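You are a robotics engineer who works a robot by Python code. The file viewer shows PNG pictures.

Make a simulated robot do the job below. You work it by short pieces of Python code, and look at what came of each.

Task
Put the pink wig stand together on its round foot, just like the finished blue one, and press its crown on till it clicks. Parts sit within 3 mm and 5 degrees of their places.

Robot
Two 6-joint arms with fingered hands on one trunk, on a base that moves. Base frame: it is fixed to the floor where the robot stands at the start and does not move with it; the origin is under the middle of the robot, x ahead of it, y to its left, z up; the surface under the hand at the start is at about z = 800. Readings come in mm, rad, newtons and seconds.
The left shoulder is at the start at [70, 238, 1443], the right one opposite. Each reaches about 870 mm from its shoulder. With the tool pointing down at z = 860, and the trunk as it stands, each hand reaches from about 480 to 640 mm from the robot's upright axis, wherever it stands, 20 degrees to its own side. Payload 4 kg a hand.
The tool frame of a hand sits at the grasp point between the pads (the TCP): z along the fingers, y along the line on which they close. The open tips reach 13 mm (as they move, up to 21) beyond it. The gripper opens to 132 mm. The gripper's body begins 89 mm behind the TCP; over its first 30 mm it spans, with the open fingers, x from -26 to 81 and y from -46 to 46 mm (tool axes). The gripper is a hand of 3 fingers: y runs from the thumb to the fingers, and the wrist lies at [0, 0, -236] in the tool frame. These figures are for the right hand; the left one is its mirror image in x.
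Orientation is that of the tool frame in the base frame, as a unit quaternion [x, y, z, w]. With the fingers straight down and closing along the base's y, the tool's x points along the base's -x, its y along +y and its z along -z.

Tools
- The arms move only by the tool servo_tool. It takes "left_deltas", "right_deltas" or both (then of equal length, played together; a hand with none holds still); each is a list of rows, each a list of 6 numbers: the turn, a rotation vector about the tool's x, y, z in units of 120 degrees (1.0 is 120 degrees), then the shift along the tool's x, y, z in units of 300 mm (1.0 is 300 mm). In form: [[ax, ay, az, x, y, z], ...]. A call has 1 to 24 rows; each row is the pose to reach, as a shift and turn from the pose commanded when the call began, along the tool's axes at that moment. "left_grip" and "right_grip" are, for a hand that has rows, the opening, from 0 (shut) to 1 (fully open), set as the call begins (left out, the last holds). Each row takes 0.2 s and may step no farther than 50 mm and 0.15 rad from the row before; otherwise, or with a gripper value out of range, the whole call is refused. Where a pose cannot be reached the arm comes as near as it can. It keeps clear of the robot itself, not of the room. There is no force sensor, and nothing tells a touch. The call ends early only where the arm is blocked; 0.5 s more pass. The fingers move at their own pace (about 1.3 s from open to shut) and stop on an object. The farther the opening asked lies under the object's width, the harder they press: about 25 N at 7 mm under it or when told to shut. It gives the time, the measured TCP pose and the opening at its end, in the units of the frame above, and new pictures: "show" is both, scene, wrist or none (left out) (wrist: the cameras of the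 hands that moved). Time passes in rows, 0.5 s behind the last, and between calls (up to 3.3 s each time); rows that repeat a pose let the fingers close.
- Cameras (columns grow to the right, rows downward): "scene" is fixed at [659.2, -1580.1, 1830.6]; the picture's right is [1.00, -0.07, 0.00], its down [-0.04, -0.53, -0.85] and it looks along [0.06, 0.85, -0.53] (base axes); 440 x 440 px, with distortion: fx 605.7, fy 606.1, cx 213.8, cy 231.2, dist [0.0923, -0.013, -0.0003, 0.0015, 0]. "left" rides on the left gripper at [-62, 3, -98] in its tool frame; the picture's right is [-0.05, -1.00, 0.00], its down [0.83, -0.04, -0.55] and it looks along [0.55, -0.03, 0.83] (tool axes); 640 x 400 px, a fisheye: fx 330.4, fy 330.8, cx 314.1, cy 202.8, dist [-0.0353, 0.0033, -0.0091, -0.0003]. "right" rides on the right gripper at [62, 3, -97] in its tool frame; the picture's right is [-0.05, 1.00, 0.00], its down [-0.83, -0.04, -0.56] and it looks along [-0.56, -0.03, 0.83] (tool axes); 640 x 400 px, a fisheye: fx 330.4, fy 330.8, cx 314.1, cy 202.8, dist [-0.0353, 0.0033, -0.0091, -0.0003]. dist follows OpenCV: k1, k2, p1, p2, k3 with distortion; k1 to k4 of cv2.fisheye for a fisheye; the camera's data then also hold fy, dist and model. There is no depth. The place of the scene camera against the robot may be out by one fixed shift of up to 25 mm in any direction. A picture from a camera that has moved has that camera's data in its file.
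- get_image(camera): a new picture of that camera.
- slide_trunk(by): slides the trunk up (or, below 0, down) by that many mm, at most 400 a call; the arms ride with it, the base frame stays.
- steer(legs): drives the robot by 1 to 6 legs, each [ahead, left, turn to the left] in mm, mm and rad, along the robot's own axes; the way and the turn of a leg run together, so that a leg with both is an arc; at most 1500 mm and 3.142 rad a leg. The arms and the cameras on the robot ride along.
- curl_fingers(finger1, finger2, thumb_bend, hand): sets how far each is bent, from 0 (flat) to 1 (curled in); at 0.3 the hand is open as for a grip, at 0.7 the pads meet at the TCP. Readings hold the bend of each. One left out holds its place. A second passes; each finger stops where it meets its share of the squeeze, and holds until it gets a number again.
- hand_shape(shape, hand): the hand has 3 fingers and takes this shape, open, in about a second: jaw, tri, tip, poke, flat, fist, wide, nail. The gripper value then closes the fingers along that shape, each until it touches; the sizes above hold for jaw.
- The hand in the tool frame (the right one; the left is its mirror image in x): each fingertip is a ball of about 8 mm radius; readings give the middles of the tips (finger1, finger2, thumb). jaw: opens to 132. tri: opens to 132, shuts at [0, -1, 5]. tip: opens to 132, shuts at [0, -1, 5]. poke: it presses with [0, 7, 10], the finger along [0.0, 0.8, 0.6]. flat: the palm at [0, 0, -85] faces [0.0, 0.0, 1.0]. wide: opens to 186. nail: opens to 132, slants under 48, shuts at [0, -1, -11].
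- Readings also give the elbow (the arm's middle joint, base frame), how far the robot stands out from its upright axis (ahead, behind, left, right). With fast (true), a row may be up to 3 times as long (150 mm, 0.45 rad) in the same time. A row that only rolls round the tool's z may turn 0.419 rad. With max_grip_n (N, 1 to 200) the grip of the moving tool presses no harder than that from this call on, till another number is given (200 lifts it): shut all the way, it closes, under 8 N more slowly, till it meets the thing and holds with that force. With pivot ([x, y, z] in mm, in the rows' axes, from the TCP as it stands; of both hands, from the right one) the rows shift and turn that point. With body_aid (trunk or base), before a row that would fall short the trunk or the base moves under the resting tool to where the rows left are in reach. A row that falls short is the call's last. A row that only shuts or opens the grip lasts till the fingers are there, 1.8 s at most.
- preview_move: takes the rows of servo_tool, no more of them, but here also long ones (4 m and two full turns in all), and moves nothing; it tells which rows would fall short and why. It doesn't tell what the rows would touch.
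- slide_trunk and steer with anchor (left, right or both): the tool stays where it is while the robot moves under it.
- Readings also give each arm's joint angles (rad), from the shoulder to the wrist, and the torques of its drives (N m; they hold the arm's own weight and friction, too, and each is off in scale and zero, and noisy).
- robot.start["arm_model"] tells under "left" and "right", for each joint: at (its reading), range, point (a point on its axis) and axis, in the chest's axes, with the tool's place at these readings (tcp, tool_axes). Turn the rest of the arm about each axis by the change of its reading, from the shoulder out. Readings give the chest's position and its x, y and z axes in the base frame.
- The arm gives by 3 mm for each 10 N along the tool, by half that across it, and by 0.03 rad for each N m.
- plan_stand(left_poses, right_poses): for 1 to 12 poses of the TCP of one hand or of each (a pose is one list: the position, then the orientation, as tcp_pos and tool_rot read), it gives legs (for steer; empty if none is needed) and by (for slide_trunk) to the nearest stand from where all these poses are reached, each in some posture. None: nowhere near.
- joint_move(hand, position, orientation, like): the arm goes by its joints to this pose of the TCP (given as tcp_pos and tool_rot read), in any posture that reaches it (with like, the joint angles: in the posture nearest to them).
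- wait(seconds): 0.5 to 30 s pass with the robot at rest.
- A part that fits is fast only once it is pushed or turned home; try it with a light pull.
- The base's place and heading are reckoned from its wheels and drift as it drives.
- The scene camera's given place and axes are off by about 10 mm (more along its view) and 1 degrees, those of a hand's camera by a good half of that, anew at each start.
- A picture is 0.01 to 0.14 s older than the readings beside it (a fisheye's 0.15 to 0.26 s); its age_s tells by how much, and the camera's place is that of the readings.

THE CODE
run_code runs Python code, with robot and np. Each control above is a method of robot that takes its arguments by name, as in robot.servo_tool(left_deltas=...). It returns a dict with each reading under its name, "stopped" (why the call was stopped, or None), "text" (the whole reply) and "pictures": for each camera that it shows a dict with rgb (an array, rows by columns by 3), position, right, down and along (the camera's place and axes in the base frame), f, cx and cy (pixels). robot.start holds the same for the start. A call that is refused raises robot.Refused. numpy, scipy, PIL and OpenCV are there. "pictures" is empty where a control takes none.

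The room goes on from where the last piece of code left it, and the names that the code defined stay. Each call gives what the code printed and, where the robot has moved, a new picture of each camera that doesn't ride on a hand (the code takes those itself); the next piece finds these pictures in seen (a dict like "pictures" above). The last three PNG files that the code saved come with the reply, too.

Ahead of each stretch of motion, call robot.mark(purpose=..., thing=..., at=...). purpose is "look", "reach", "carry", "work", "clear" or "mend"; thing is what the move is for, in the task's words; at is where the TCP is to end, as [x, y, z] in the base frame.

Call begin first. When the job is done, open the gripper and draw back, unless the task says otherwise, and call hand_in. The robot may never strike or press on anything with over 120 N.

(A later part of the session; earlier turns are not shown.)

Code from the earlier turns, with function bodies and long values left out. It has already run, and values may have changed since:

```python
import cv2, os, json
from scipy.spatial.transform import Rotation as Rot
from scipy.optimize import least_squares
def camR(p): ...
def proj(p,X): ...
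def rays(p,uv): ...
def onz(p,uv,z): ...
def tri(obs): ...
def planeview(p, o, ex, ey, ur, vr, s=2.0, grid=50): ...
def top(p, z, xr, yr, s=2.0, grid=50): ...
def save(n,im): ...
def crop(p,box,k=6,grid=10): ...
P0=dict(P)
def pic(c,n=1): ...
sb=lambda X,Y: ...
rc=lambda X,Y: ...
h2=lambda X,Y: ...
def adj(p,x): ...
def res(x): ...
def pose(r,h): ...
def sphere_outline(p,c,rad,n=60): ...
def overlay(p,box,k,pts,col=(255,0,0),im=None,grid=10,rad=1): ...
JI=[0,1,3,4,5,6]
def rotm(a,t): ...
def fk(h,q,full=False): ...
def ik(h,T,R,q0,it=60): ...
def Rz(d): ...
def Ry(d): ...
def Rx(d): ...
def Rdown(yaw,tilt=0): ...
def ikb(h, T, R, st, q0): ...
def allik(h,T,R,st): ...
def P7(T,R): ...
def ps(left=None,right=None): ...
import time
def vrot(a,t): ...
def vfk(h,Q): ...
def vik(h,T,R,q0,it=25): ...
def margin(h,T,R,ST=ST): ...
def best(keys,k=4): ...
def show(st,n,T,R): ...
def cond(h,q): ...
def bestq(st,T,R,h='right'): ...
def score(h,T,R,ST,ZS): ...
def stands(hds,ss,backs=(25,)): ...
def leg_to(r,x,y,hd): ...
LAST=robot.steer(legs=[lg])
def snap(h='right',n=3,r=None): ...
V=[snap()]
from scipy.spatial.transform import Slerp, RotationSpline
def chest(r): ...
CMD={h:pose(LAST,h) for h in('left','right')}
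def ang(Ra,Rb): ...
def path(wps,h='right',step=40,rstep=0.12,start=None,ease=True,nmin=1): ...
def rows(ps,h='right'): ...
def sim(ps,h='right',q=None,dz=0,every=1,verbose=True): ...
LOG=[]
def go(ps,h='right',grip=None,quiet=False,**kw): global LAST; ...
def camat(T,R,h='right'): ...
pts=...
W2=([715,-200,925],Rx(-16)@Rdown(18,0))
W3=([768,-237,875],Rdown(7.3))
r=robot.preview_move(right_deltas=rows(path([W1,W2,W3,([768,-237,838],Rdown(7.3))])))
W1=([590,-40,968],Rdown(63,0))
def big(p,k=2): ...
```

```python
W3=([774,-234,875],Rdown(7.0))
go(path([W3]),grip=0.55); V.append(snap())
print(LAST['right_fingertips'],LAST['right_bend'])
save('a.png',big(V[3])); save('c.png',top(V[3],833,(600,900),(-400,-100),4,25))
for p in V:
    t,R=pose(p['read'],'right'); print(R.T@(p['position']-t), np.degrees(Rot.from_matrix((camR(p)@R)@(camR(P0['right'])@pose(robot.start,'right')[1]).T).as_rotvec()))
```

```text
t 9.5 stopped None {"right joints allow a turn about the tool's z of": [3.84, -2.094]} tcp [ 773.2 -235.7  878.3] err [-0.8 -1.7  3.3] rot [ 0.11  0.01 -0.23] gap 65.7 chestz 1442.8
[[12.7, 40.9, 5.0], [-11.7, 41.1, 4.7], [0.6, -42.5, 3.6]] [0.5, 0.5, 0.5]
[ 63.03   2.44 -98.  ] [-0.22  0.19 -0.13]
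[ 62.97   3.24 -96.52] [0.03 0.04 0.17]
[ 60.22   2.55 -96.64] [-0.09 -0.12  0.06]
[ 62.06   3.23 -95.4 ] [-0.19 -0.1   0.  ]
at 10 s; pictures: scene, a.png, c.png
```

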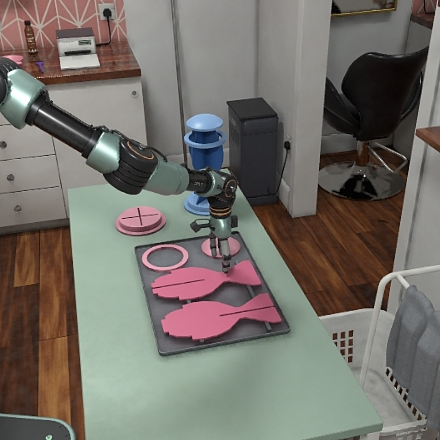

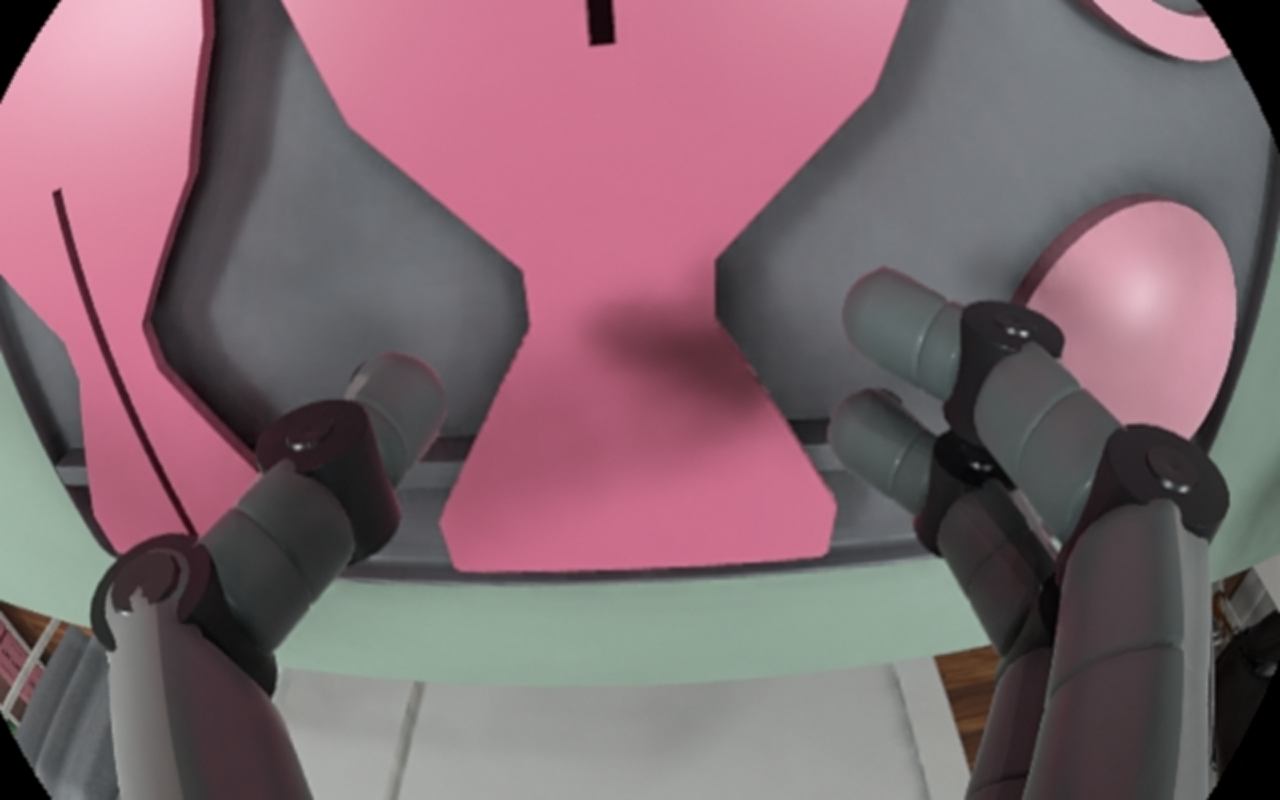

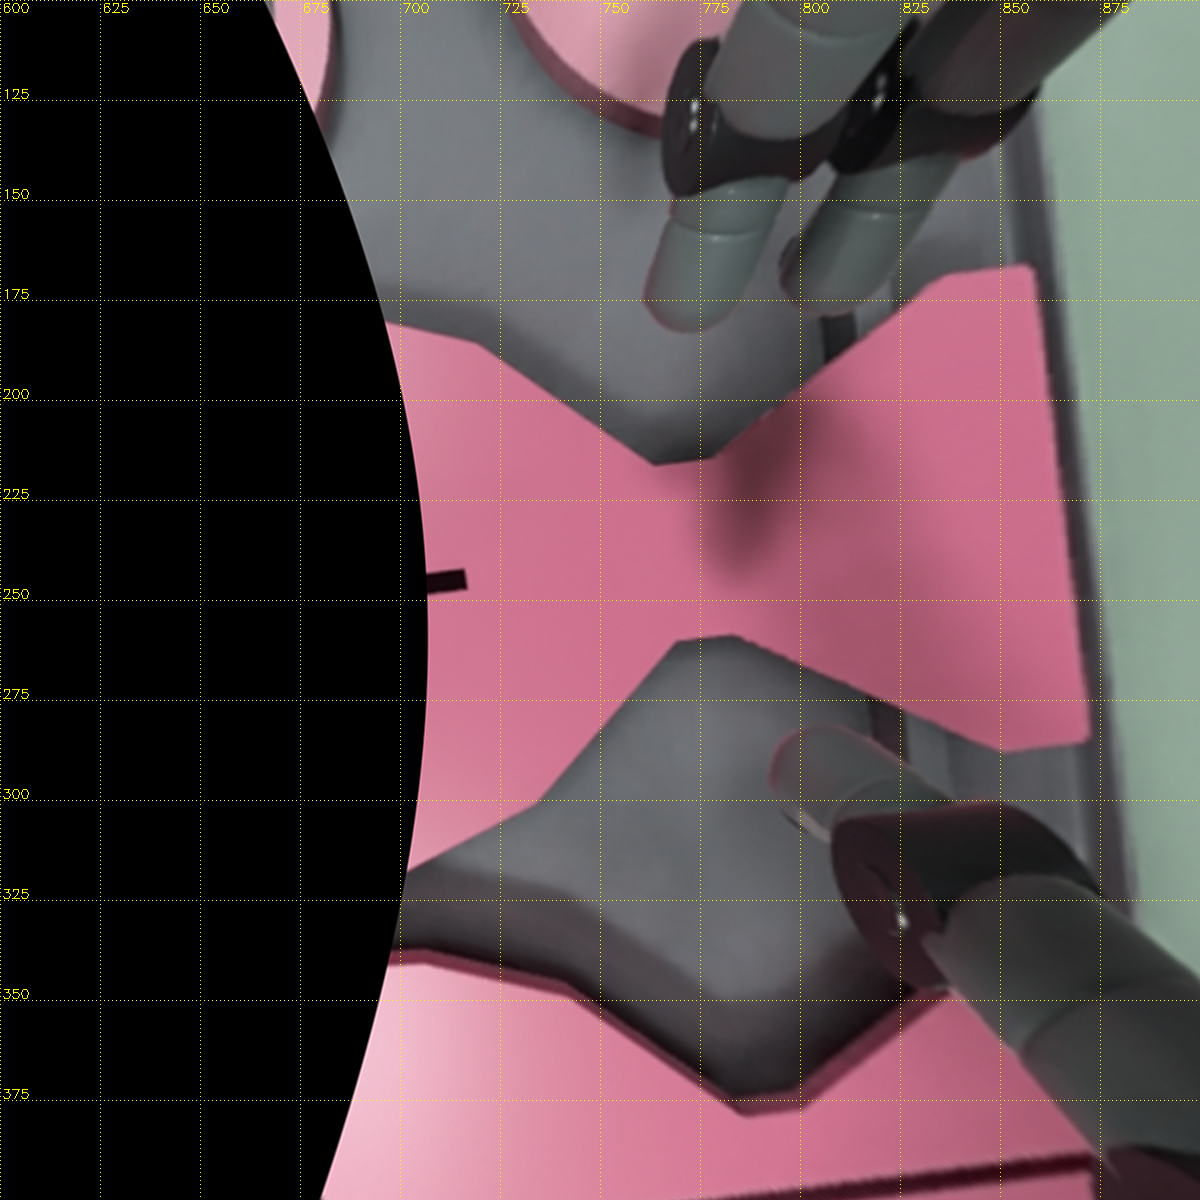

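```python
from scipy.ndimage import map_coordinates, gaussian_filter
def chan(p,c):
    key='ch_'+c
    if key not in p:
        f=p['rgb'].astype(float)
        p[key]={'R':f[...,0],'C':f[...,0]-f[...,1],'Y':f@[.3,.59,.11]}[c]
    return p[key]
def findedges(img,cam,X,Xt,Xin,w,ch='R',thr=6,pinkin=True,sign=1,nearest=False):
    # X points, Xt = X + small tangent, Xin = X + small step to the bright side
    u=proj(cam,X); t=proj(cam,Xt)-u; t/=np.linalg.norm(t,axis=1)[:,None]+1e-12
    n=np.c_[-t[:,1],t[:,0]]; n*=np.sign(((proj(cam,Xin)-u)*n).sum(1))[:,None]
    ds=np.arange(-w-1,w+1.01,.25); I=chan(img,ch)
    Pf=0
    for o in(-1,0,1):
        q=u[:,None]+ds[None,:,None]*n[:,None]+o*t[:,None]; Pf=Pf+map_coordinates(I,[q[...,1],q[...,0]],order=1,mode='nearest')/3
    from scipy.ndimage import gaussian_filter1d
    g=gaussian_filter1d(Pf,2.0,axis=1,order=1)*4
    g=(np.abs(g) if sign==0 else sign*g)[:,3:-3]; dd=ds[3:-3]
    k=g.argmax(1); ok=(k>0)&(k<g.shape[1]-1); k=np.clip(k,1,g.shape[1]-2); i=np.arange(len(k))
    a,b,c=g[i,k-1],g[i,k],g[i,k+1]; off=dd[k]+.25*np.clip(.5*(a-c)/(a-2*b+c-1e-9),-1,1)
    e=u+off[:,None]*n
    H,W=I.shape; ok&=(b>thr)&(e[:,0]>3)&(e[:,0]<W-4)&(e[:,1]>3)&(e[:,1]<H-4)
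    if cam['model']=='fisheye': ok&=np.hypot(e[:,0]-cam['cx'],e[:,1]-cam['cy'])<315
    ok&=((X-cam['position'])@cam['along'])>10
    if pinkin:
        q=e+2.5*n; ok&=map_coordinates(chan(img,'C'),[q[:,1],q[:,0]],order=1,mode='nearest')>22
    return e,n,ok
def seg(a,b,n,trim=.12):
    t=np.linspace(trim,1-trim,n)[:,None]; return np.array(a)*(1-t)+np.array(b)*t
# plate outline, s from the base to the head, w across
PV0=np.array([[0,59.5],[21.5,60],[88.5,22.5],[103,22.5],[144,58],[181,72],[210,73],[232,69.5]])
def plate_segs(pv,slot,hw,kind,L=299.,head=None):
    S=[]  # (a,b,n,inside direction)
    for sg in(1,-1):
        for i in range(len(pv)-1):
            S.append((pv[i]*[1,sg],pv[i+1]*[1,sg],int(max(3,np.linalg.norm(PV0[i+1]-PV0[i])/5)),[0,-sg]))
        S.append(([0,sg*6],[0,sg*57],10,[1,0]))
        S.append(([slot,sg*hw],[L,sg*hw],20,[0,sg]) if kind=='A' else ([0,sg*hw],[slot,sg*hw],20,[0,sg]))
        S.append(([L,sg*5],[L,sg*22],4,[-1,0]))
        S.append(([pv[-1][0],sg*57],[pv[-1][0],sg*68],3,[-1,0]))
    S.append(([slot,-1],[slot,1],2,[-1,0] if kind=='A' else [1,0]))
    X=[];T=[];I=[]
    for a,b,n,d in S:
        x=seg(a,b,n); X.append(x); T.append(x+.1*(np.array(b,float)-a)/np.linalg.norm(np.array(b,float)-a)); I.append(x+.1*np.array(d))
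    return [np.c_[np.vstack(v),np.zeros(len(np.vstack(v)))] for v in(X,T,I)]
def circ(r,n,inward=True):
    t=np.linspace(0,2*np.pi,n,endpoint=False); f=lambda r,t:np.c_[r*np.cos(t),r*np.sin(t),0*t]
    return [f(r,t),f(r,t+.002),f(r+(-.1 if inward else .1),t)]
def cross(hl,hw):
    X=[];T=[];I=[]
    for k in range(4):
        R=Rz(90*k)
        for sg in(1,-1):
            x=seg([5,sg*hw,0],[hl,sg*hw,0],10); X.append(x@R.T); T.append((x+[.1,0,0])@R.T); I.append((x+[0,.1*sg,0])@R.T)
        x=seg([hl,-.8,0],[hl,.8,0],2); X.append(x@R.T); T.append((x+[0,.1,0])@R.T); I.append((x+[.1,0,0])@R.T)
    return [np.vstack(v) for v in(X,T,I)]
def place(c,T,R): return [x@R.T+T for x in c]
CT=np.array([62,3,-97.]); 
CR=Rot.from_matrix([camR(p)@pose(p['read'],'right')[1] for p in V]+[camR(P0['right'])@pose(robot.start,'right')[1]]).mean().as_matrix()
print(CR)
def toolpose(p,h='right'):
    # mean of the two noisy sources
    t1,R1=pose(p['read'],h); R2=camR(p).T@CR; t2=p['position']-R2@CT
    return (t1+t2)/2,Rot.from_matrix([R1,R2]).mean().as_matrix()
def mkcam(T,R,he,base=None):
    q={k:P0['right'][k] for k in('f','fy','cx','cy','dist','model')}
    M=CR@Rot.from_rotvec(he[3:6]).as_matrix().T@R.T
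    q['position']=T+R@(CT+he[:3]); q['right'],q['down'],q['along']=M
    if len(he)>6: q['f']=q['f']*(1+he[6]); q['fy']=q['fy']*(1+he[6]); q['cx']+=he[7]; q['cy']+=he[8]
    return q
class Prm:
    def __init__(s): s.v={}; s.mu={}; s.sg={}
    def add(s,k,v,sg): s.v[k]=np.atleast_1d(np.array(v,float)).copy(); s.mu[k]=s.v[k].copy(); s.sg[k]=np.broadcast_to(np.array(sg,float),s.v[k].shape).copy()
    def pack(s): return np.concatenate([(s.v[k]-s.mu[k])/s.sg[k] for k in s.v])
    def unpack(s,x):
        o={};i=0
        for k in s.v: n=len(s.v[k]); o[k]=s.mu[k]+x[i:i+n]*s.sg[k]; i+=n
        return o
def fit(prm,model,wins=(6,4,2.5,1.5,1.5),sig=.5,extra=None,verbose=True):
    # model(v) -> list of (img,cam,[X,Xt,Xin],opts)
    for w in wins:
        M=model(prm.v); E=[findedges(im,c,*cv,w,**o) for im,c,cv,o in M]; fs=max(.5,w/3)
        def res(x):
            v=prm.unpack(x); r=np.concatenate([((proj(c,cv[0][ok])-e[ok])*n[ok]).sum(1) for (im,c,cv,o),(e,n,ok) in zip(model(v),E) if ok.any()])
            r=np.sign(r)*fs*np.sqrt(np.log1p((r/fs)**2))/sig
            return np.r_[r,x,extra(v) if extra else []]
        so=least_squares(res,prm.pack(),max_nfev=12); prm.v=prm.unpack(so.x)
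    n=sum(ok.sum() for e,nn,ok in E); C=np.linalg.inv(so.jac.T@so.jac); sd=np.sqrt(np.diag(C)); i=0; prm.sd={}
    for k in prm.v: m=len(prm.v[k]); prm.sd[k]=sd[i:i+m]*prm.sg[k]; i+=m
    prm.E=E; prm.cov=C
    if verbose:
        print('edges',n,'rms',np.sqrt(np.mean(so.fun[:n]**2))*sig)
        for k in prm.v: print(' ',k,prm.v[k],'+-',prm.sd[k])
    return prm
def drawfit(prm,model,img,box=(0,0,640,400),k=2):
    im=crop(img,box,k,0)
    for (i,c,cv,o),(e,n,ok) in zip(model(prm.v),prm.E):
        if i is img: overlay(img,box,k,proj(c,cv[0]),(255,255,0),im); overlay(img,box,k,e[ok],(0,0,255),im,rad=0)
    return im
def Rv(d): return Rot.from_rotvec(np.radians(d)).as_matrix()
def HE(v): return np.r_[v['he'][:3],np.radians(v['he'][3:6]),v['he'][6:]]
def vcam(p,he,d): 
    T,R=toolpose(p); return mkcam(T+d[:3],Rv(d[3:])@R,he)
P0['right']['read']=robot.start
G=Prm(); G.add('he',np.zeros(9),[4,4,4,.5,.5,.5,.003,1,1])
for i in range(4): G.add('d%d'%i,np.zeros(6),[.7]*3+[.1]*3)
G.add('base0',[3,-41,2.2*0-2.2],[20,20,2]); G.add('d9',np.zeros(6),[.7]*3+[.1]*3)
G.add('A',[866,-225,7.3],[10,10,2]); G.add('B',[887,-386,7.3],[10,10,2]); G.add('zp',833,10)
G.add('pv',PV0.ravel()[1:],3); G.add('slot',[150,148,2.6,299],[4,4,.5,4])
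G.add('foot',[542,136,836,4.8],[10,10,10,2]); G.add('fs',[60,2.5],[2,.5])
G.add('ring',[606,-98,826,70,56],[10,10,10,3,3])
def pvof(v): return np.r_[0,v['pv']].reshape(-1,2)
def mA(v):
    he=HE(v); cams=[vcam(V[i],he,v['d%d'%i]) for i in range(4)]
    T,R=toolpose(P0['right']); Rb=Rz(v['base0'][2]); c0=mkcam(Rb@(T-[700,-200,0])+[700,-200,0]+[v['base0'][0],v['base0'][1]+10,0]+v['d9'][:3],Rv(v['d9'][3:])@Rb@R,he)
    pv=pvof(v); sl=v['slot']; z=v['zp'][0]
    a=place(plate_segs(pv,sl[0],sl[2],'A',sl[3]),[*v['A'][:2],z],Rz(v['A'][2]+180))
    b=place(plate_segs(pv,sl[1],sl[2],'B',sl[3]),[*v['B'][:2],z],Rz(v['B'][2]+180))
    f=place(cross(*v['fs']),v['foot'][:3],Rz(v['foot'][3]))
    r=[np.vstack(x)+v['ring'][:3] for x in zip(circ(v['ring'][3],60),circ(v['ring'][4],60,False))]
    o={}
    return [(V[0],cams[0],f,o),(V[0],cams[0],r,o),(V[1],cams[1],f,o),(V[1],cams[1],r,o),(V[1],cams[1],a,o),
            (V[2],cams[2],a,o),(V[2],cams[2],b,o),(V[2],cams[2],r,o),(V[3],cams[3],a,o),(V[3],cams[3],b,o),(V[3],cams[3],r,o),
            (P0['right'],c0,a,o),(P0['right'],c0,b,o),(P0['right'],c0,r,o)]
t0=time.time(); fit(G,mA,wins=(10,7,4,2.5,1.5)); print(time.time()-t0)
save('a.png',np.vstack([drawfit(G,mA,V[0]),drawfit(G,mA,V[1])])); save('b.png',np.vstack([drawfit(G,mA,V[2]),drawfit(G,mA,V[3])])); save('c.png',drawfit(G,mA,P0['right']))
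```

```text
[[-0.05  1.    0.  ]
 [-0.83 -0.04 -0.56]
 [-0.56 -0.03  0.83]]
edges 1297 rms 0.17942278106986095
  he [-5.5   0.82  6.26  0.22  0.03  0.03 -0.    0.45  0.25] +- [1.28 1.33 2.34 0.12 0.11 0.23 0.   0.65 0.51]
  d0 [ 0.14 -0.14  0.52  0.05  0.02 -0.12] +- [0.59 0.59 0.56 0.08 0.08 0.08]
  d1 [-0.35  0.64  0.19 -0.05 -0.02  0.23] +- [0.5  0.51 0.42 0.08 0.08 0.07]
  d2 [ 0.03 -1.05 -0.2  -0.08 -0.01 -0.05] +- [0.47 0.59 0.46 0.06 0.08 0.07]
  d3 [ 0.05  0.52  0.17 -0.02  0.03 -0.06] +- [0.54 0.61 0.48 0.06 0.07 0.07]
  base0 [  4.46 -39.15  -2.55] +- [1.49 1.66 0.13]
  d9 [ 0.    0.   -0.59  0.09 -0.05 -0.  ] +- [0.7  0.7  0.56 0.07 0.07 0.1 ]
  A [ 871.33 -224.91    7.15] +- [1.84 1.88 0.24]
  B [ 893.95 -389.13    7.2 ] +- [1.89 1.99 0.26]
  zp [827.3] +- [2.44]
  pv [ 60.2   22.6   60.38  85.74  22.29 100.38  22.21 140.46  58.29 176.04  71.48 206.04  73.35 236.07  69.34] +- [0.3  0.36 0.29 0.48 0.17 0.48 0.18 0.64 0.3  0.92 0.33 1.43 0.32 0.99 0.4 ]
  slot [150.71 150.55   2.52 301.15] +- [0.63 0.65 0.05 1.21]
  foot [543.21 141.5  830.94   4.83] +- [2.08 1.93 2.55 0.25]
  fs [60.08  2.46] +- [0.32 0.05]
  ring [616.17 -96.13 818.66  70.18  55.47] +- [1.36 1.29 2.47 0.27 0.22]
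39.683552980422974
at 10 s; pictures: a.png, b.png, c.png
```

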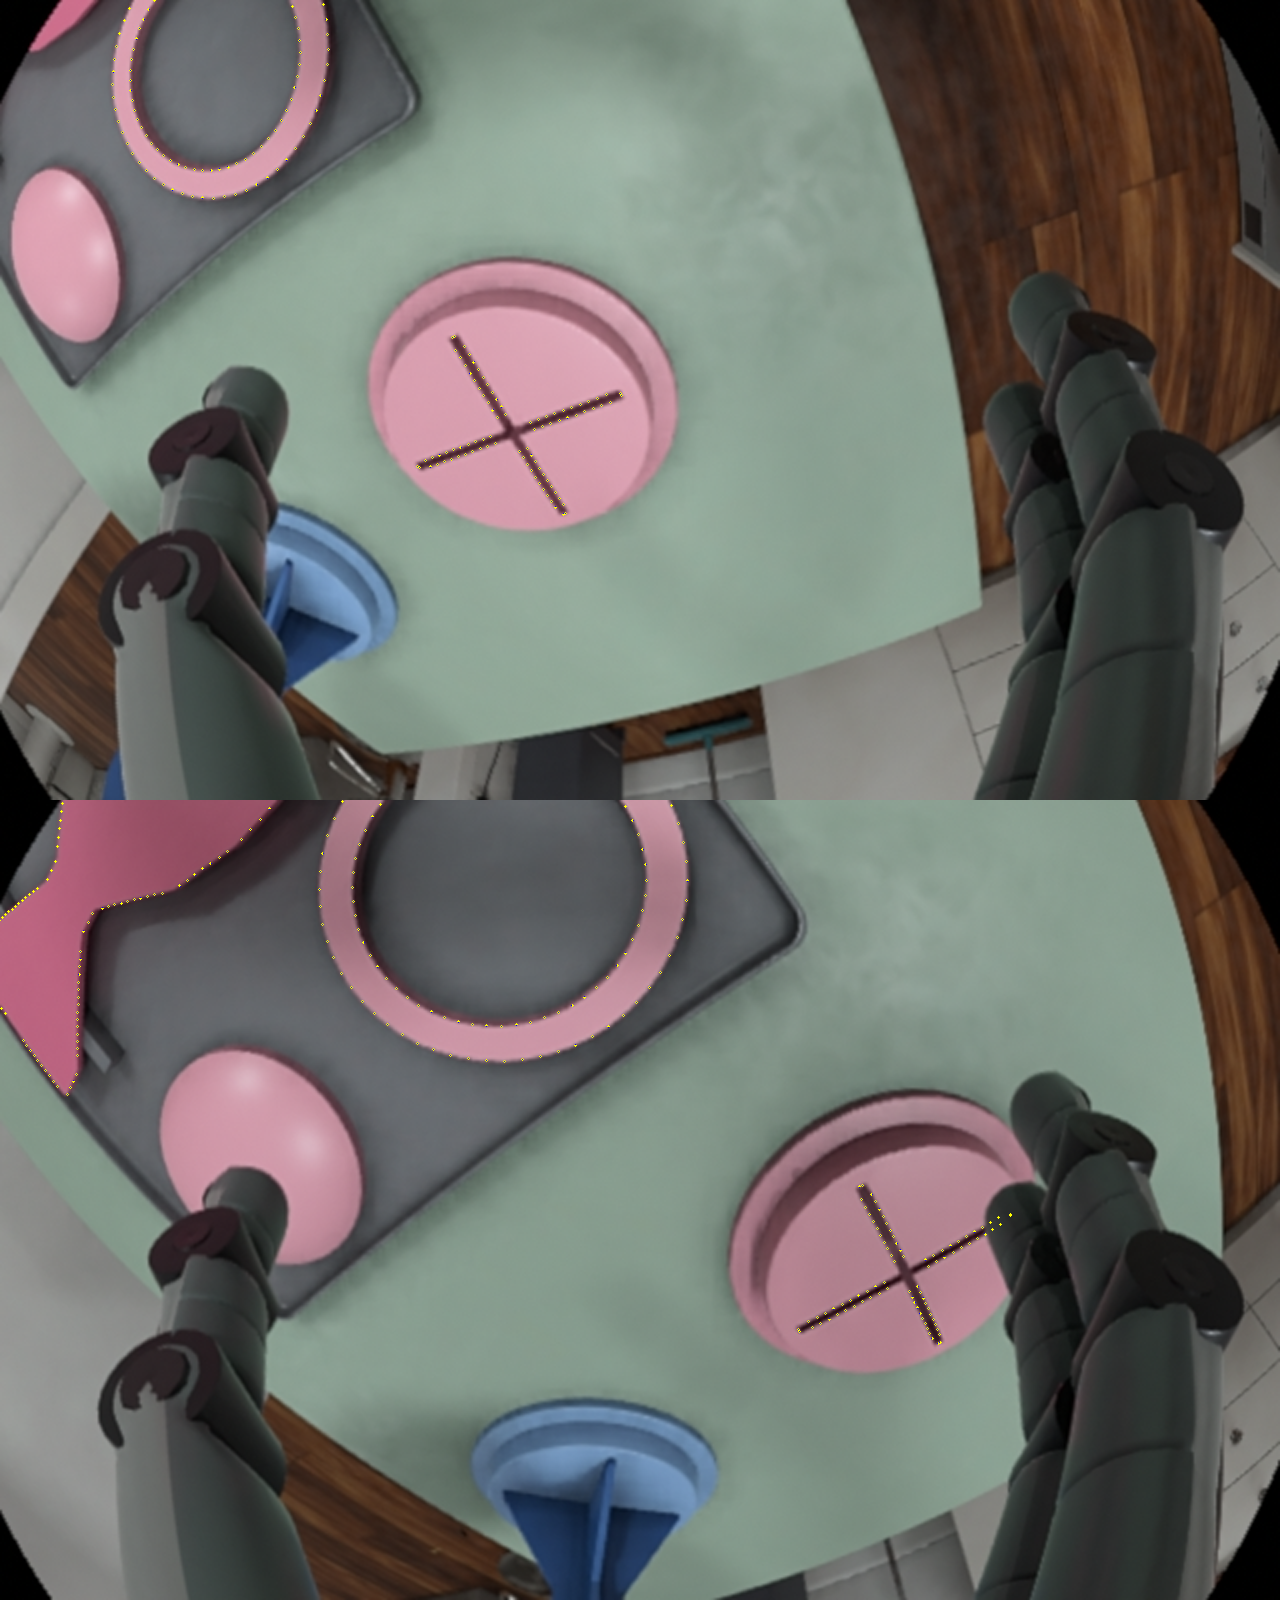

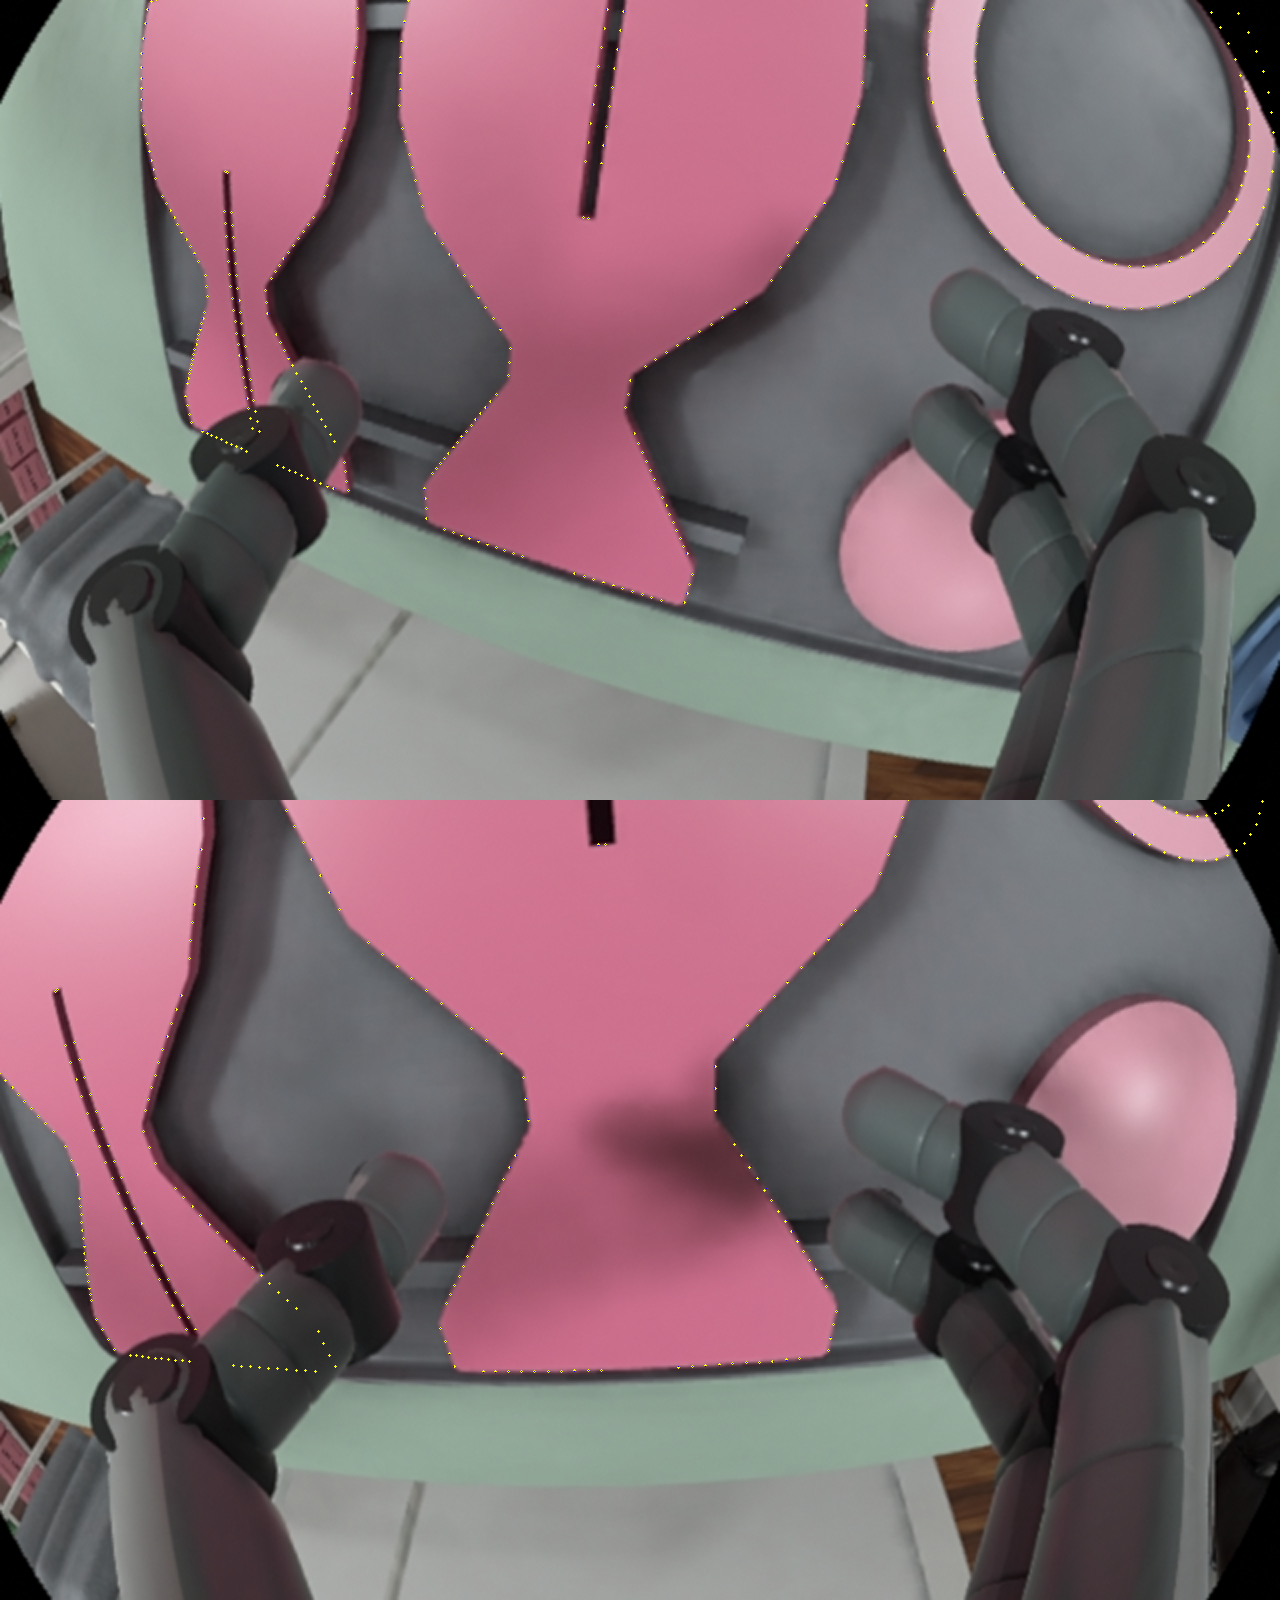

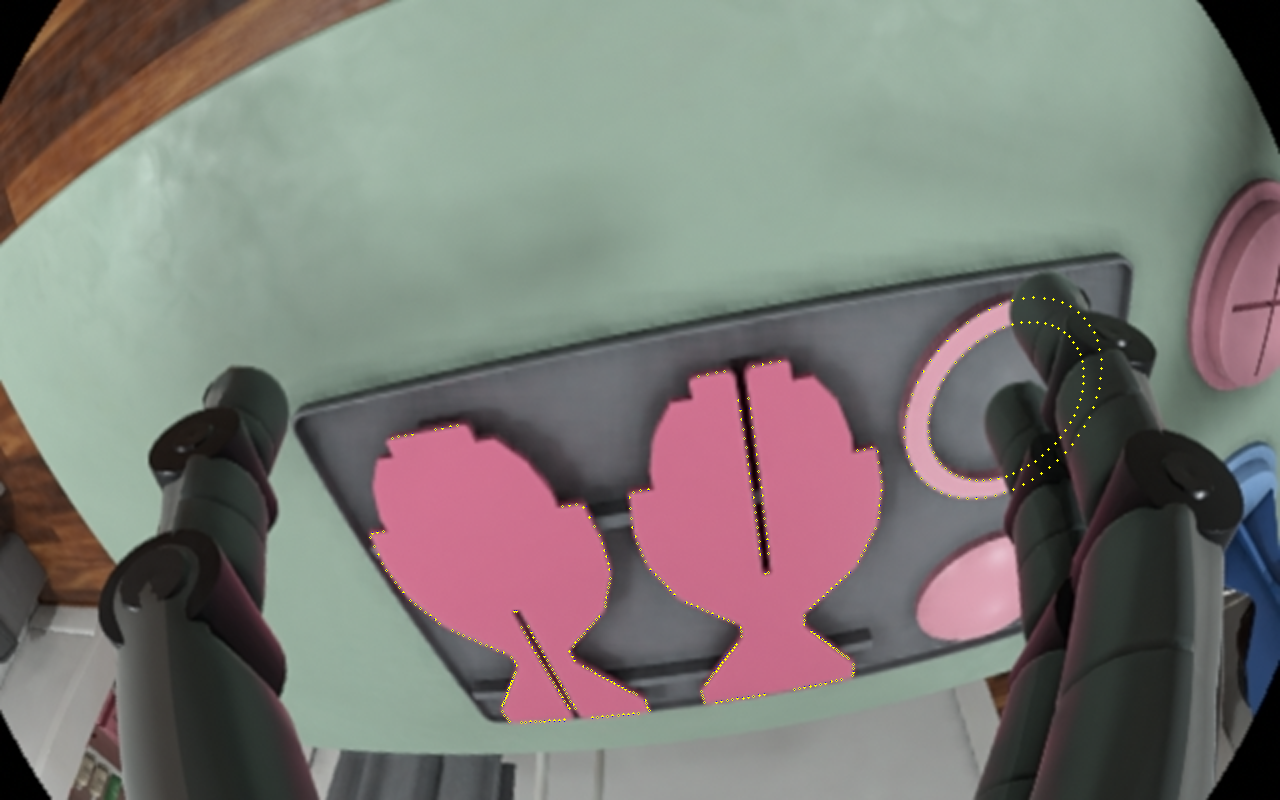

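```python
he=HE(G.v)
def tipview(p,he):
    c=mkcam(np.zeros(3),np.eye(3),he); fs=p['read']['right_fingertips']
    pts=np.vstack([sphere_outline(c,np.array(f),8) for f in fs]); q=dict(p); q['rgb']=(255*(p['rgb']/255.)**0.7).astype(np.uint8)
    out=[]
    for f in (fs[2],(np.array(fs[0])+fs[1])/2):
        u,v=proj(c,f)[0].astype(int); out.append(overlay(q,(u-55,v-55,u+55,v+55),4,pts,grid=0))
    return np.hstack(out)
save('a.png',np.vstack([tipview(V[i],he) for i in(0,2,3)]))
# plate thickness and rail height: upright planes through B's edge and the far rail
c3=vcam(V[3],he,G.v['d3']); c2=vcam(V[2],he,G.v['d2']); v=G.v
RB=Rz(v['B'][2]+180); oB=np.r_[v['B'][:2],v['zp']]
a=oB+RB@[100.4,-22.2,0]; b=oB+RB@[140.5,-58.3,0]; ex=(b-a)/np.linalg.norm(b-a)
save('b.png',planeview(c3,a,ex,[0,0,-1],(-5,60),(-10,30),14,5))
save('c.png',top(c2,v['zp'][0]-4,(790,860),(-200,-135),12,5))
```

```text
Traceback (most recent call last):
  File "code22", line 15, in <module>
    save('b.png',planeview(c3,a,ex,[0,0,-1],(-5,60),(-10,30),14,5))
                 ~~~~~~~~~^^^^^^^^^^^^^^^^^^^^^^^^^^^^^^^^^^^^^^^^
  File "code2", line 47, in planeview
    im=cv2.remap(p['rgb'],uv[:,0].reshape(U.shape),uv[:,1].reshape(U.shape),cv2.INTER_CUBIC)
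                 ~^^^^^^^
KeyError: 'rgb'
at 10 s; pictures: a.png
```

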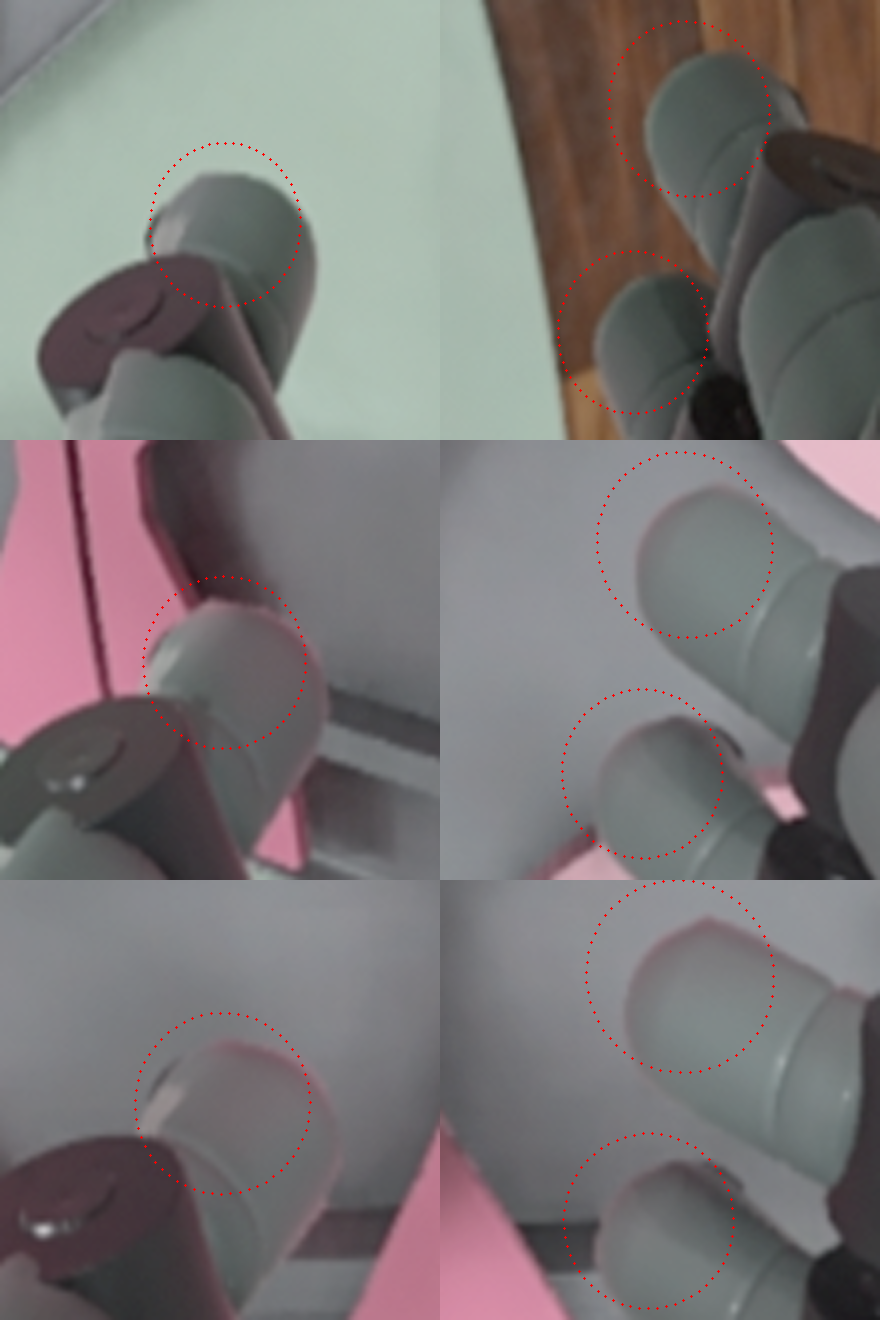

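```python
c_=mkcam(np.zeros(3),np.eye(3),he)
OBS=[]
for p,offs in((V[0],[(9,7.7),(9.3,5.3),(4,7.5)]),(V[2],[(9.8,8.5),(8.8,6.8),(5.5,5.8)]),(V[3],[(9.8,9.5),(8,7),(7,7.3)])):
    for j,(f,o) in enumerate(zip(p['read']['right_fingertips'],offs)):
        ol=sphere_outline(c_,np.array(f),8); OBS.append((np.array(f),j,(ol[:,0].max() if j==2 else ol[:,0].min())+o[0],ol[:,1].min()+o[1]))
def tipres(v):
    c=mkcam(np.zeros(3),np.eye(3),HE(v)); du=[];dv=[]
    for f,j,u,vv in OBS:
        ol=sphere_outline(c,f,7.6); du.append((ol[:,0].max() if j==2 else ol[:,0].min())-u); dv.append(sphere_outline(c,f,7.0)[:,1].min()-vv)
    du=np.array(du).reshape(3,3); fi=du[:,:2].mean(); th=du[:,2].mean()
    return np.array([(fi+th)/2/1.2,(fi-th)/4,np.mean(dv)/2])
fit(G,mA,wins=(2,1.5),extra=tipres); print(tipres(G.v))
he=HE(G.v); v=G.v
def withrgb(c,p): c=dict(c); c['rgb']=p['rgb']; return c
c3=withrgb(vcam(V[3],he,v['d3']),V[3]); c2=withrgb(vcam(V[2],he,v['d2']),V[2]); c1=withrgb(vcam(V[1],he,v['d1']),V[1]); c0=withrgb(vcam(V[0],he,v['d0']),V[0])
RB=Rz(v['B'][2]+180); oB=np.r_[v['B'][:2],v['zp']]; pv=pvof(v)
a=oB+RB@[pv[3,0],-pv[3,1],0]; b=oB+RB@[pv[4,0],-pv[4,1],0]; ex=(b-a)/np.linalg.norm(b-a)
save('b.png',planeview(c3,a,ex,[0,0,-1],(-5,60),(-10,30),14,5))
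save('c.png',top(c2,v['zp'][0]-4,(790,860),(-200,-135),12,5))
```

```text
edges 1298 rms 0.18006487138099972
  he [-4.59 -1.48  7.58  0.2   0.06  0.36 -0.    0.51  0.22] +- [0.78 0.46 1.26 0.12 0.11 0.15 0.   0.65 0.51]
  d0 [ 0.13 -0.11  0.51  0.06  0.02 -0.12] +- [0.58 0.59 0.56 0.08 0.08 0.08]
  d1 [-0.8   0.52  0.26 -0.07 -0.02  0.22] +- [0.45 0.47 0.42 0.08 0.08 0.07]
  d2 [ 0.15 -0.71 -0.73 -0.07  0.04 -0.06] +- [0.45 0.49 0.38 0.06 0.07 0.07]
  d3 [ 0.39  0.33  0.62 -0.02  0.   -0.07] +- [0.51 0.53 0.43 0.06 0.07 0.07]
  base0 [  5.81 -37.5   -2.56] +- [1.23 1.15 0.13]
  d9 [ 0.    0.   -0.56  0.08 -0.07 -0.  ] +- [0.7  0.7  0.55 0.07 0.07 0.1 ]
  A [ 870.63 -228.42    6.81] +- [1.27 0.85 0.14]
  B [ 892.19 -392.29    6.85] +- [1.38 1.09 0.17]
  zp [826.83] +- [1.59]
  pv [ 60.02  22.55  60.21  85.51  22.22 100.11  22.15 140.08  58.12 175.58  71.27 205.56  73.12 235.37  69.11] +- [0.27 0.36 0.26 0.44 0.16 0.42 0.17 0.57 0.27 0.84 0.29 1.38 0.27 0.82 0.37]
  slot [150.3  150.13   2.52 300.25] +- [0.53 0.55 0.05 0.99]
  foot [545.72 138.78 830.38   4.48] +- [1.01 1.31 1.76 0.16]
  fs [59.89  2.45] +- [0.29 0.05]
  ring [617.   -98.55 818.25  69.95  55.28] +- [0.73 0.67 1.63 0.22 0.17]
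[-0.65 -0.02 -0.47]
at 10 s; pictures: b.png, c.png
```

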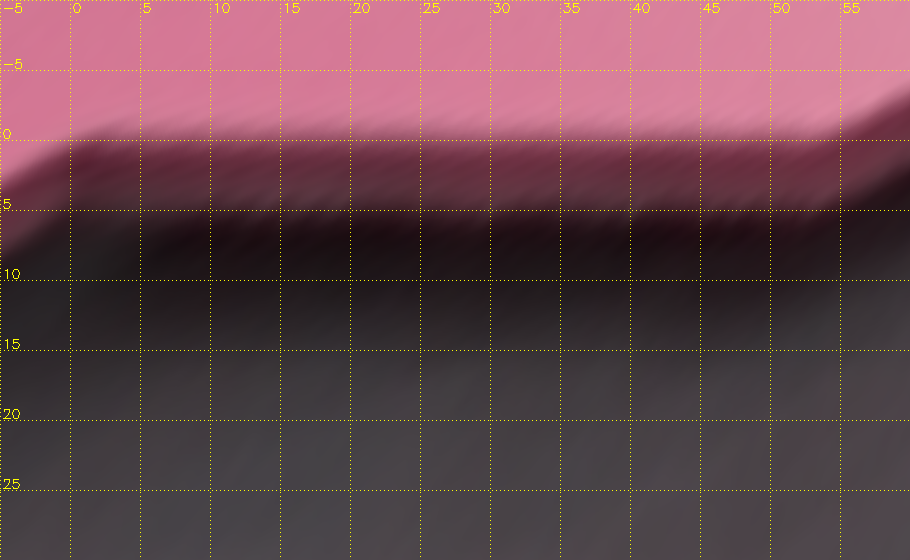

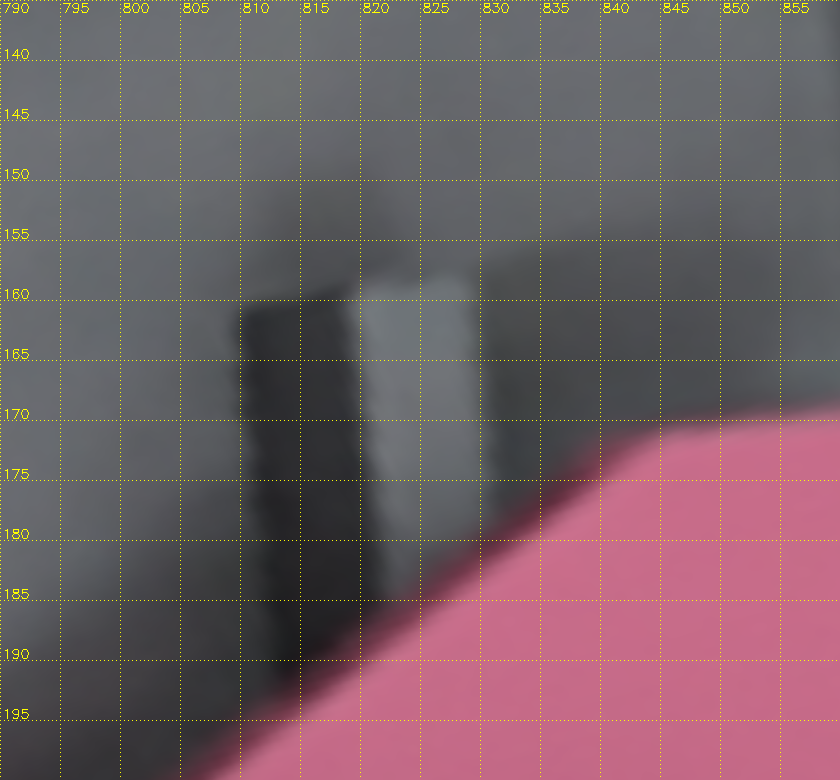

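```python
PV=pvof(G.v).copy(); HEr=HE(G.v); GV={k:x.copy() for k,x in G.v.items()}
def truepose(p,d): T,R=toolpose(p); return T+d[:3],Rv(d[3:])@R
def aim(Tt,Rt,Tn,Rn,h='right'):
    # command that carries the present offset between command and true pose
    return CMD[h][0]+(np.array(Tt,float)-Tn), Rt@Rn.T@CMD[h][1]
Tn,Rn=truepose(V[3],G.v['d3']); print(Tn-CMD['right'][0],np.degrees(Rot.from_matrix(Rn@CMD['right'][1].T).as_rotvec()))
yaw=G.v['A'][2]; Tg=np.r_[G.v['A'][:2],827.3]+Rz(yaw)@[-90.8,3.3,0]; print(Tg)
tgt=aim(Tg,Rdown(yaw),Tn,Rn)
go(path([(tgt[0]+[0,0,18],tgt[1]),tgt],step=22)); V.append(snap())
def platefit(p,kind,T0,R0,verbose=True,wins=(10,6,3,1.5),sg=(5,3)):
    # pose of the plate's near face in the tool frame
    H=Prm(); H.add('t',T0,sg[0]); H.add('r',[0,0,0],sg[1]); c=mkcam(np.zeros(3),np.eye(3),HEr); cv=plate_segs(PV,150.2,2.52,kind,300.2)
    m=lambda v:[(p,c,place(cv,v['t'],Rv(v['r'])@R0),{})]
    fit(H,m,wins=wins,verbose=verbose); return H.v['t'],Rv(H.v['r'])@R0,drawfit(H,m,p)
RP0=np.diag([1.,-1,-1])
tA,RA,im=platefit(V[4],'A',[-90.8,-3.3,0.5],RP0); save('a.png',im); print(LAST['right_fingertips'])
```

```text
[-0.54 -1.16  3.07] [ 0.14  0.06 -0.28]
[ 780.08 -235.91  827.3 ]
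t 11.0 stopped None {"right joints allow a turn about the tool's z of": [4.014, -1.745]} tcp [ 781.7 -236.8  825.1] err [ 1.08 -2.06  0.87] rot [ 0.25  0.18 -0.09] gap 72.1 chestz 1442.8
edges 92 rms 0.2938800629530857
  t [-89.27  -3.34   0.51] +- [0.1  0.06 0.09]
  r [ 0.05 -0.07  0.06] +- [0.1  0.04 0.04]
[[12.3, 44.2, 5.3], [-12.2, 44.2, 4.0], [-0.8, -44.4, 3.8]]
at 11 s; pictures: scene, a.png
```

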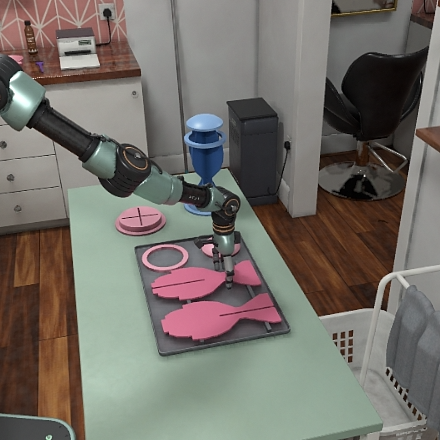

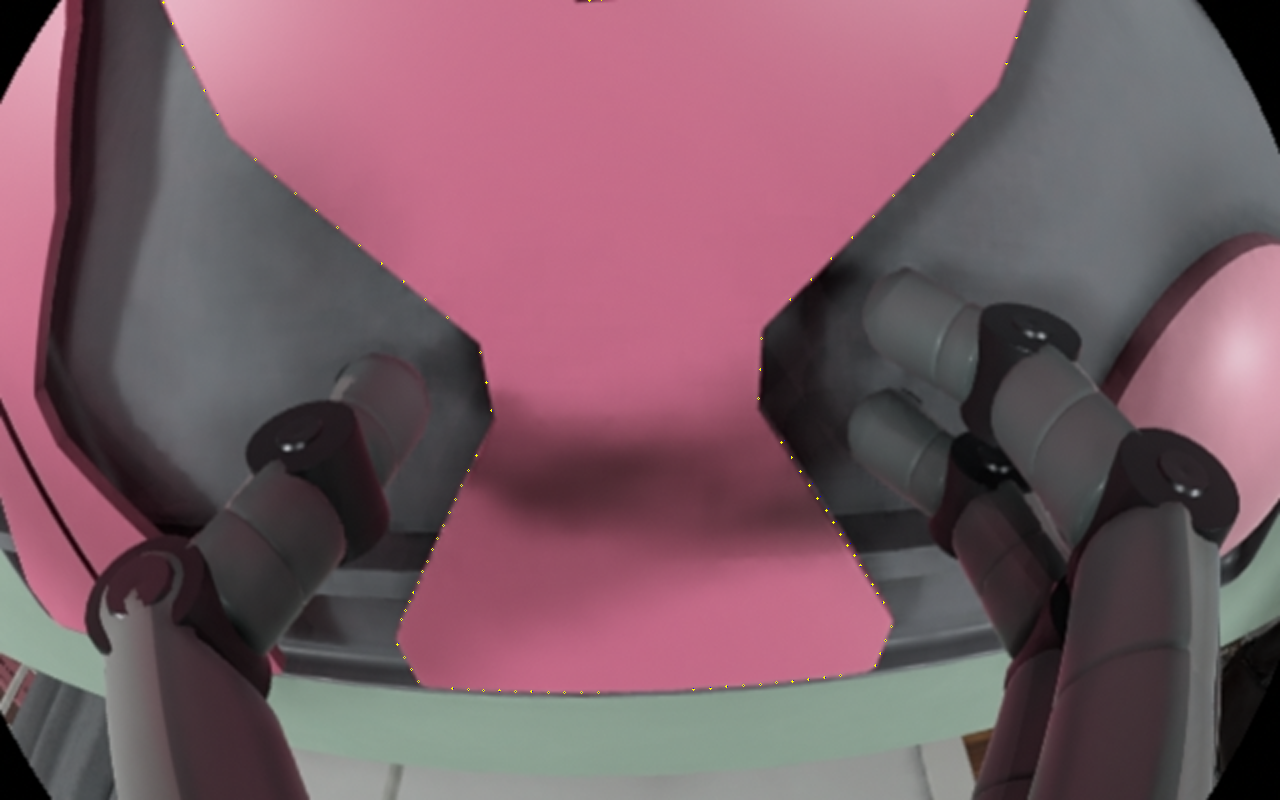

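```python
T,R=CMD['right']; go([(T+R@[1.6,0,0],R)]*5,grip=0.0); V.append(snap())
print(LAST['right_fingertips'],LAST['right_bend'])
tA,RA,im=platefit(V[-1],'A',tA,RP0); save('a.png',im)
```

```text
t 12.4 stopped None {"right joints allow a turn about the tool's z of": [4.014, -1.745]} tcp [ 779.1 -236.2  825.5] err [ 0.07 -1.26  1.27] rot [ 0.25  0.07 -0.09] gap 47.6 chestz 1442.8
[[12.1, 31.5, 4.5], [-12.3, 29.8, 5.2], [0.3, -33.2, 4.2]] [0.55, 0.57, 0.55]
edges 87 rms 0.2533277430532849
  t [-91.6   -2.92   0.03] +- [0.08 0.07 0.08]
  r [-0.09  0.05 -0.11] +- [0.11 0.04 0.04]
at 12 s; pictures: scene, a.png
```

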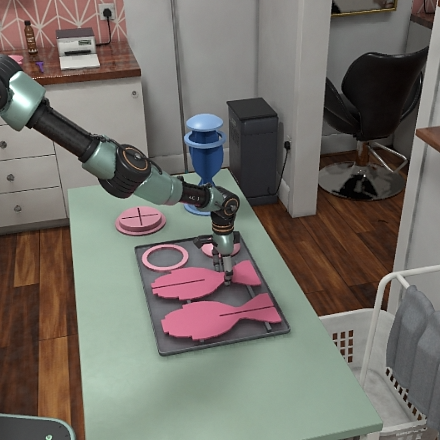

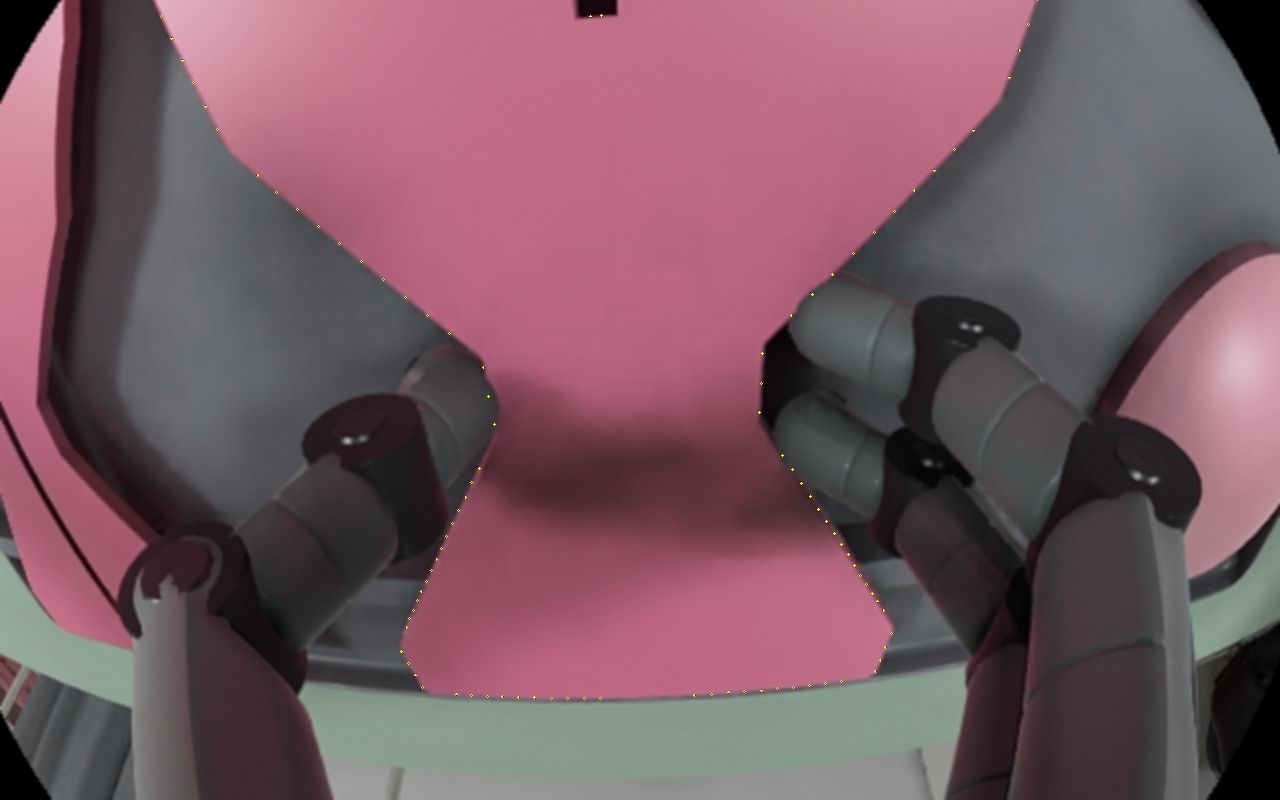

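```python
robot.mark(purpose='carry',thing='pink plate with the slot at its top',at=[543,139,900])
T,R=CMD['right']; go(path([(T+[-3,5,36],R)],step=14)); V.append(snap())
print(LAST['right_fingertips'],LAST['right_bend'])
tA,RA,im=platefit(V[-1],'A',tA,RP0,wins=(20,14,8,4,1.5),sg=(10,6)); save('a.png',im)
```

```text
t 13.6 stopped None {"right joints allow a turn about the tool's z of": [3.84, -1.92]} tcp [ 775.6 -232.3  863.6] err [-0.43 -2.36  3.37] rot [ 0.15 -0.17 -0.21] gap 43.2 chestz 1442.8
[[12.0, 29.5, 4.0], [-12.3, 29.8, 5.2], [0.2, -28.8, 3.5]] [0.57, 0.57, 0.57]
edges 80 rms 0.30560139130905595
  t [-91.21  -1.31  -6.85] +- [0.08 0.08 0.09]
  r [ 0.85 -4.01 -0.45] +- [0.13 0.05 0.05]
at 14 s; pictures: scene, a.png
```

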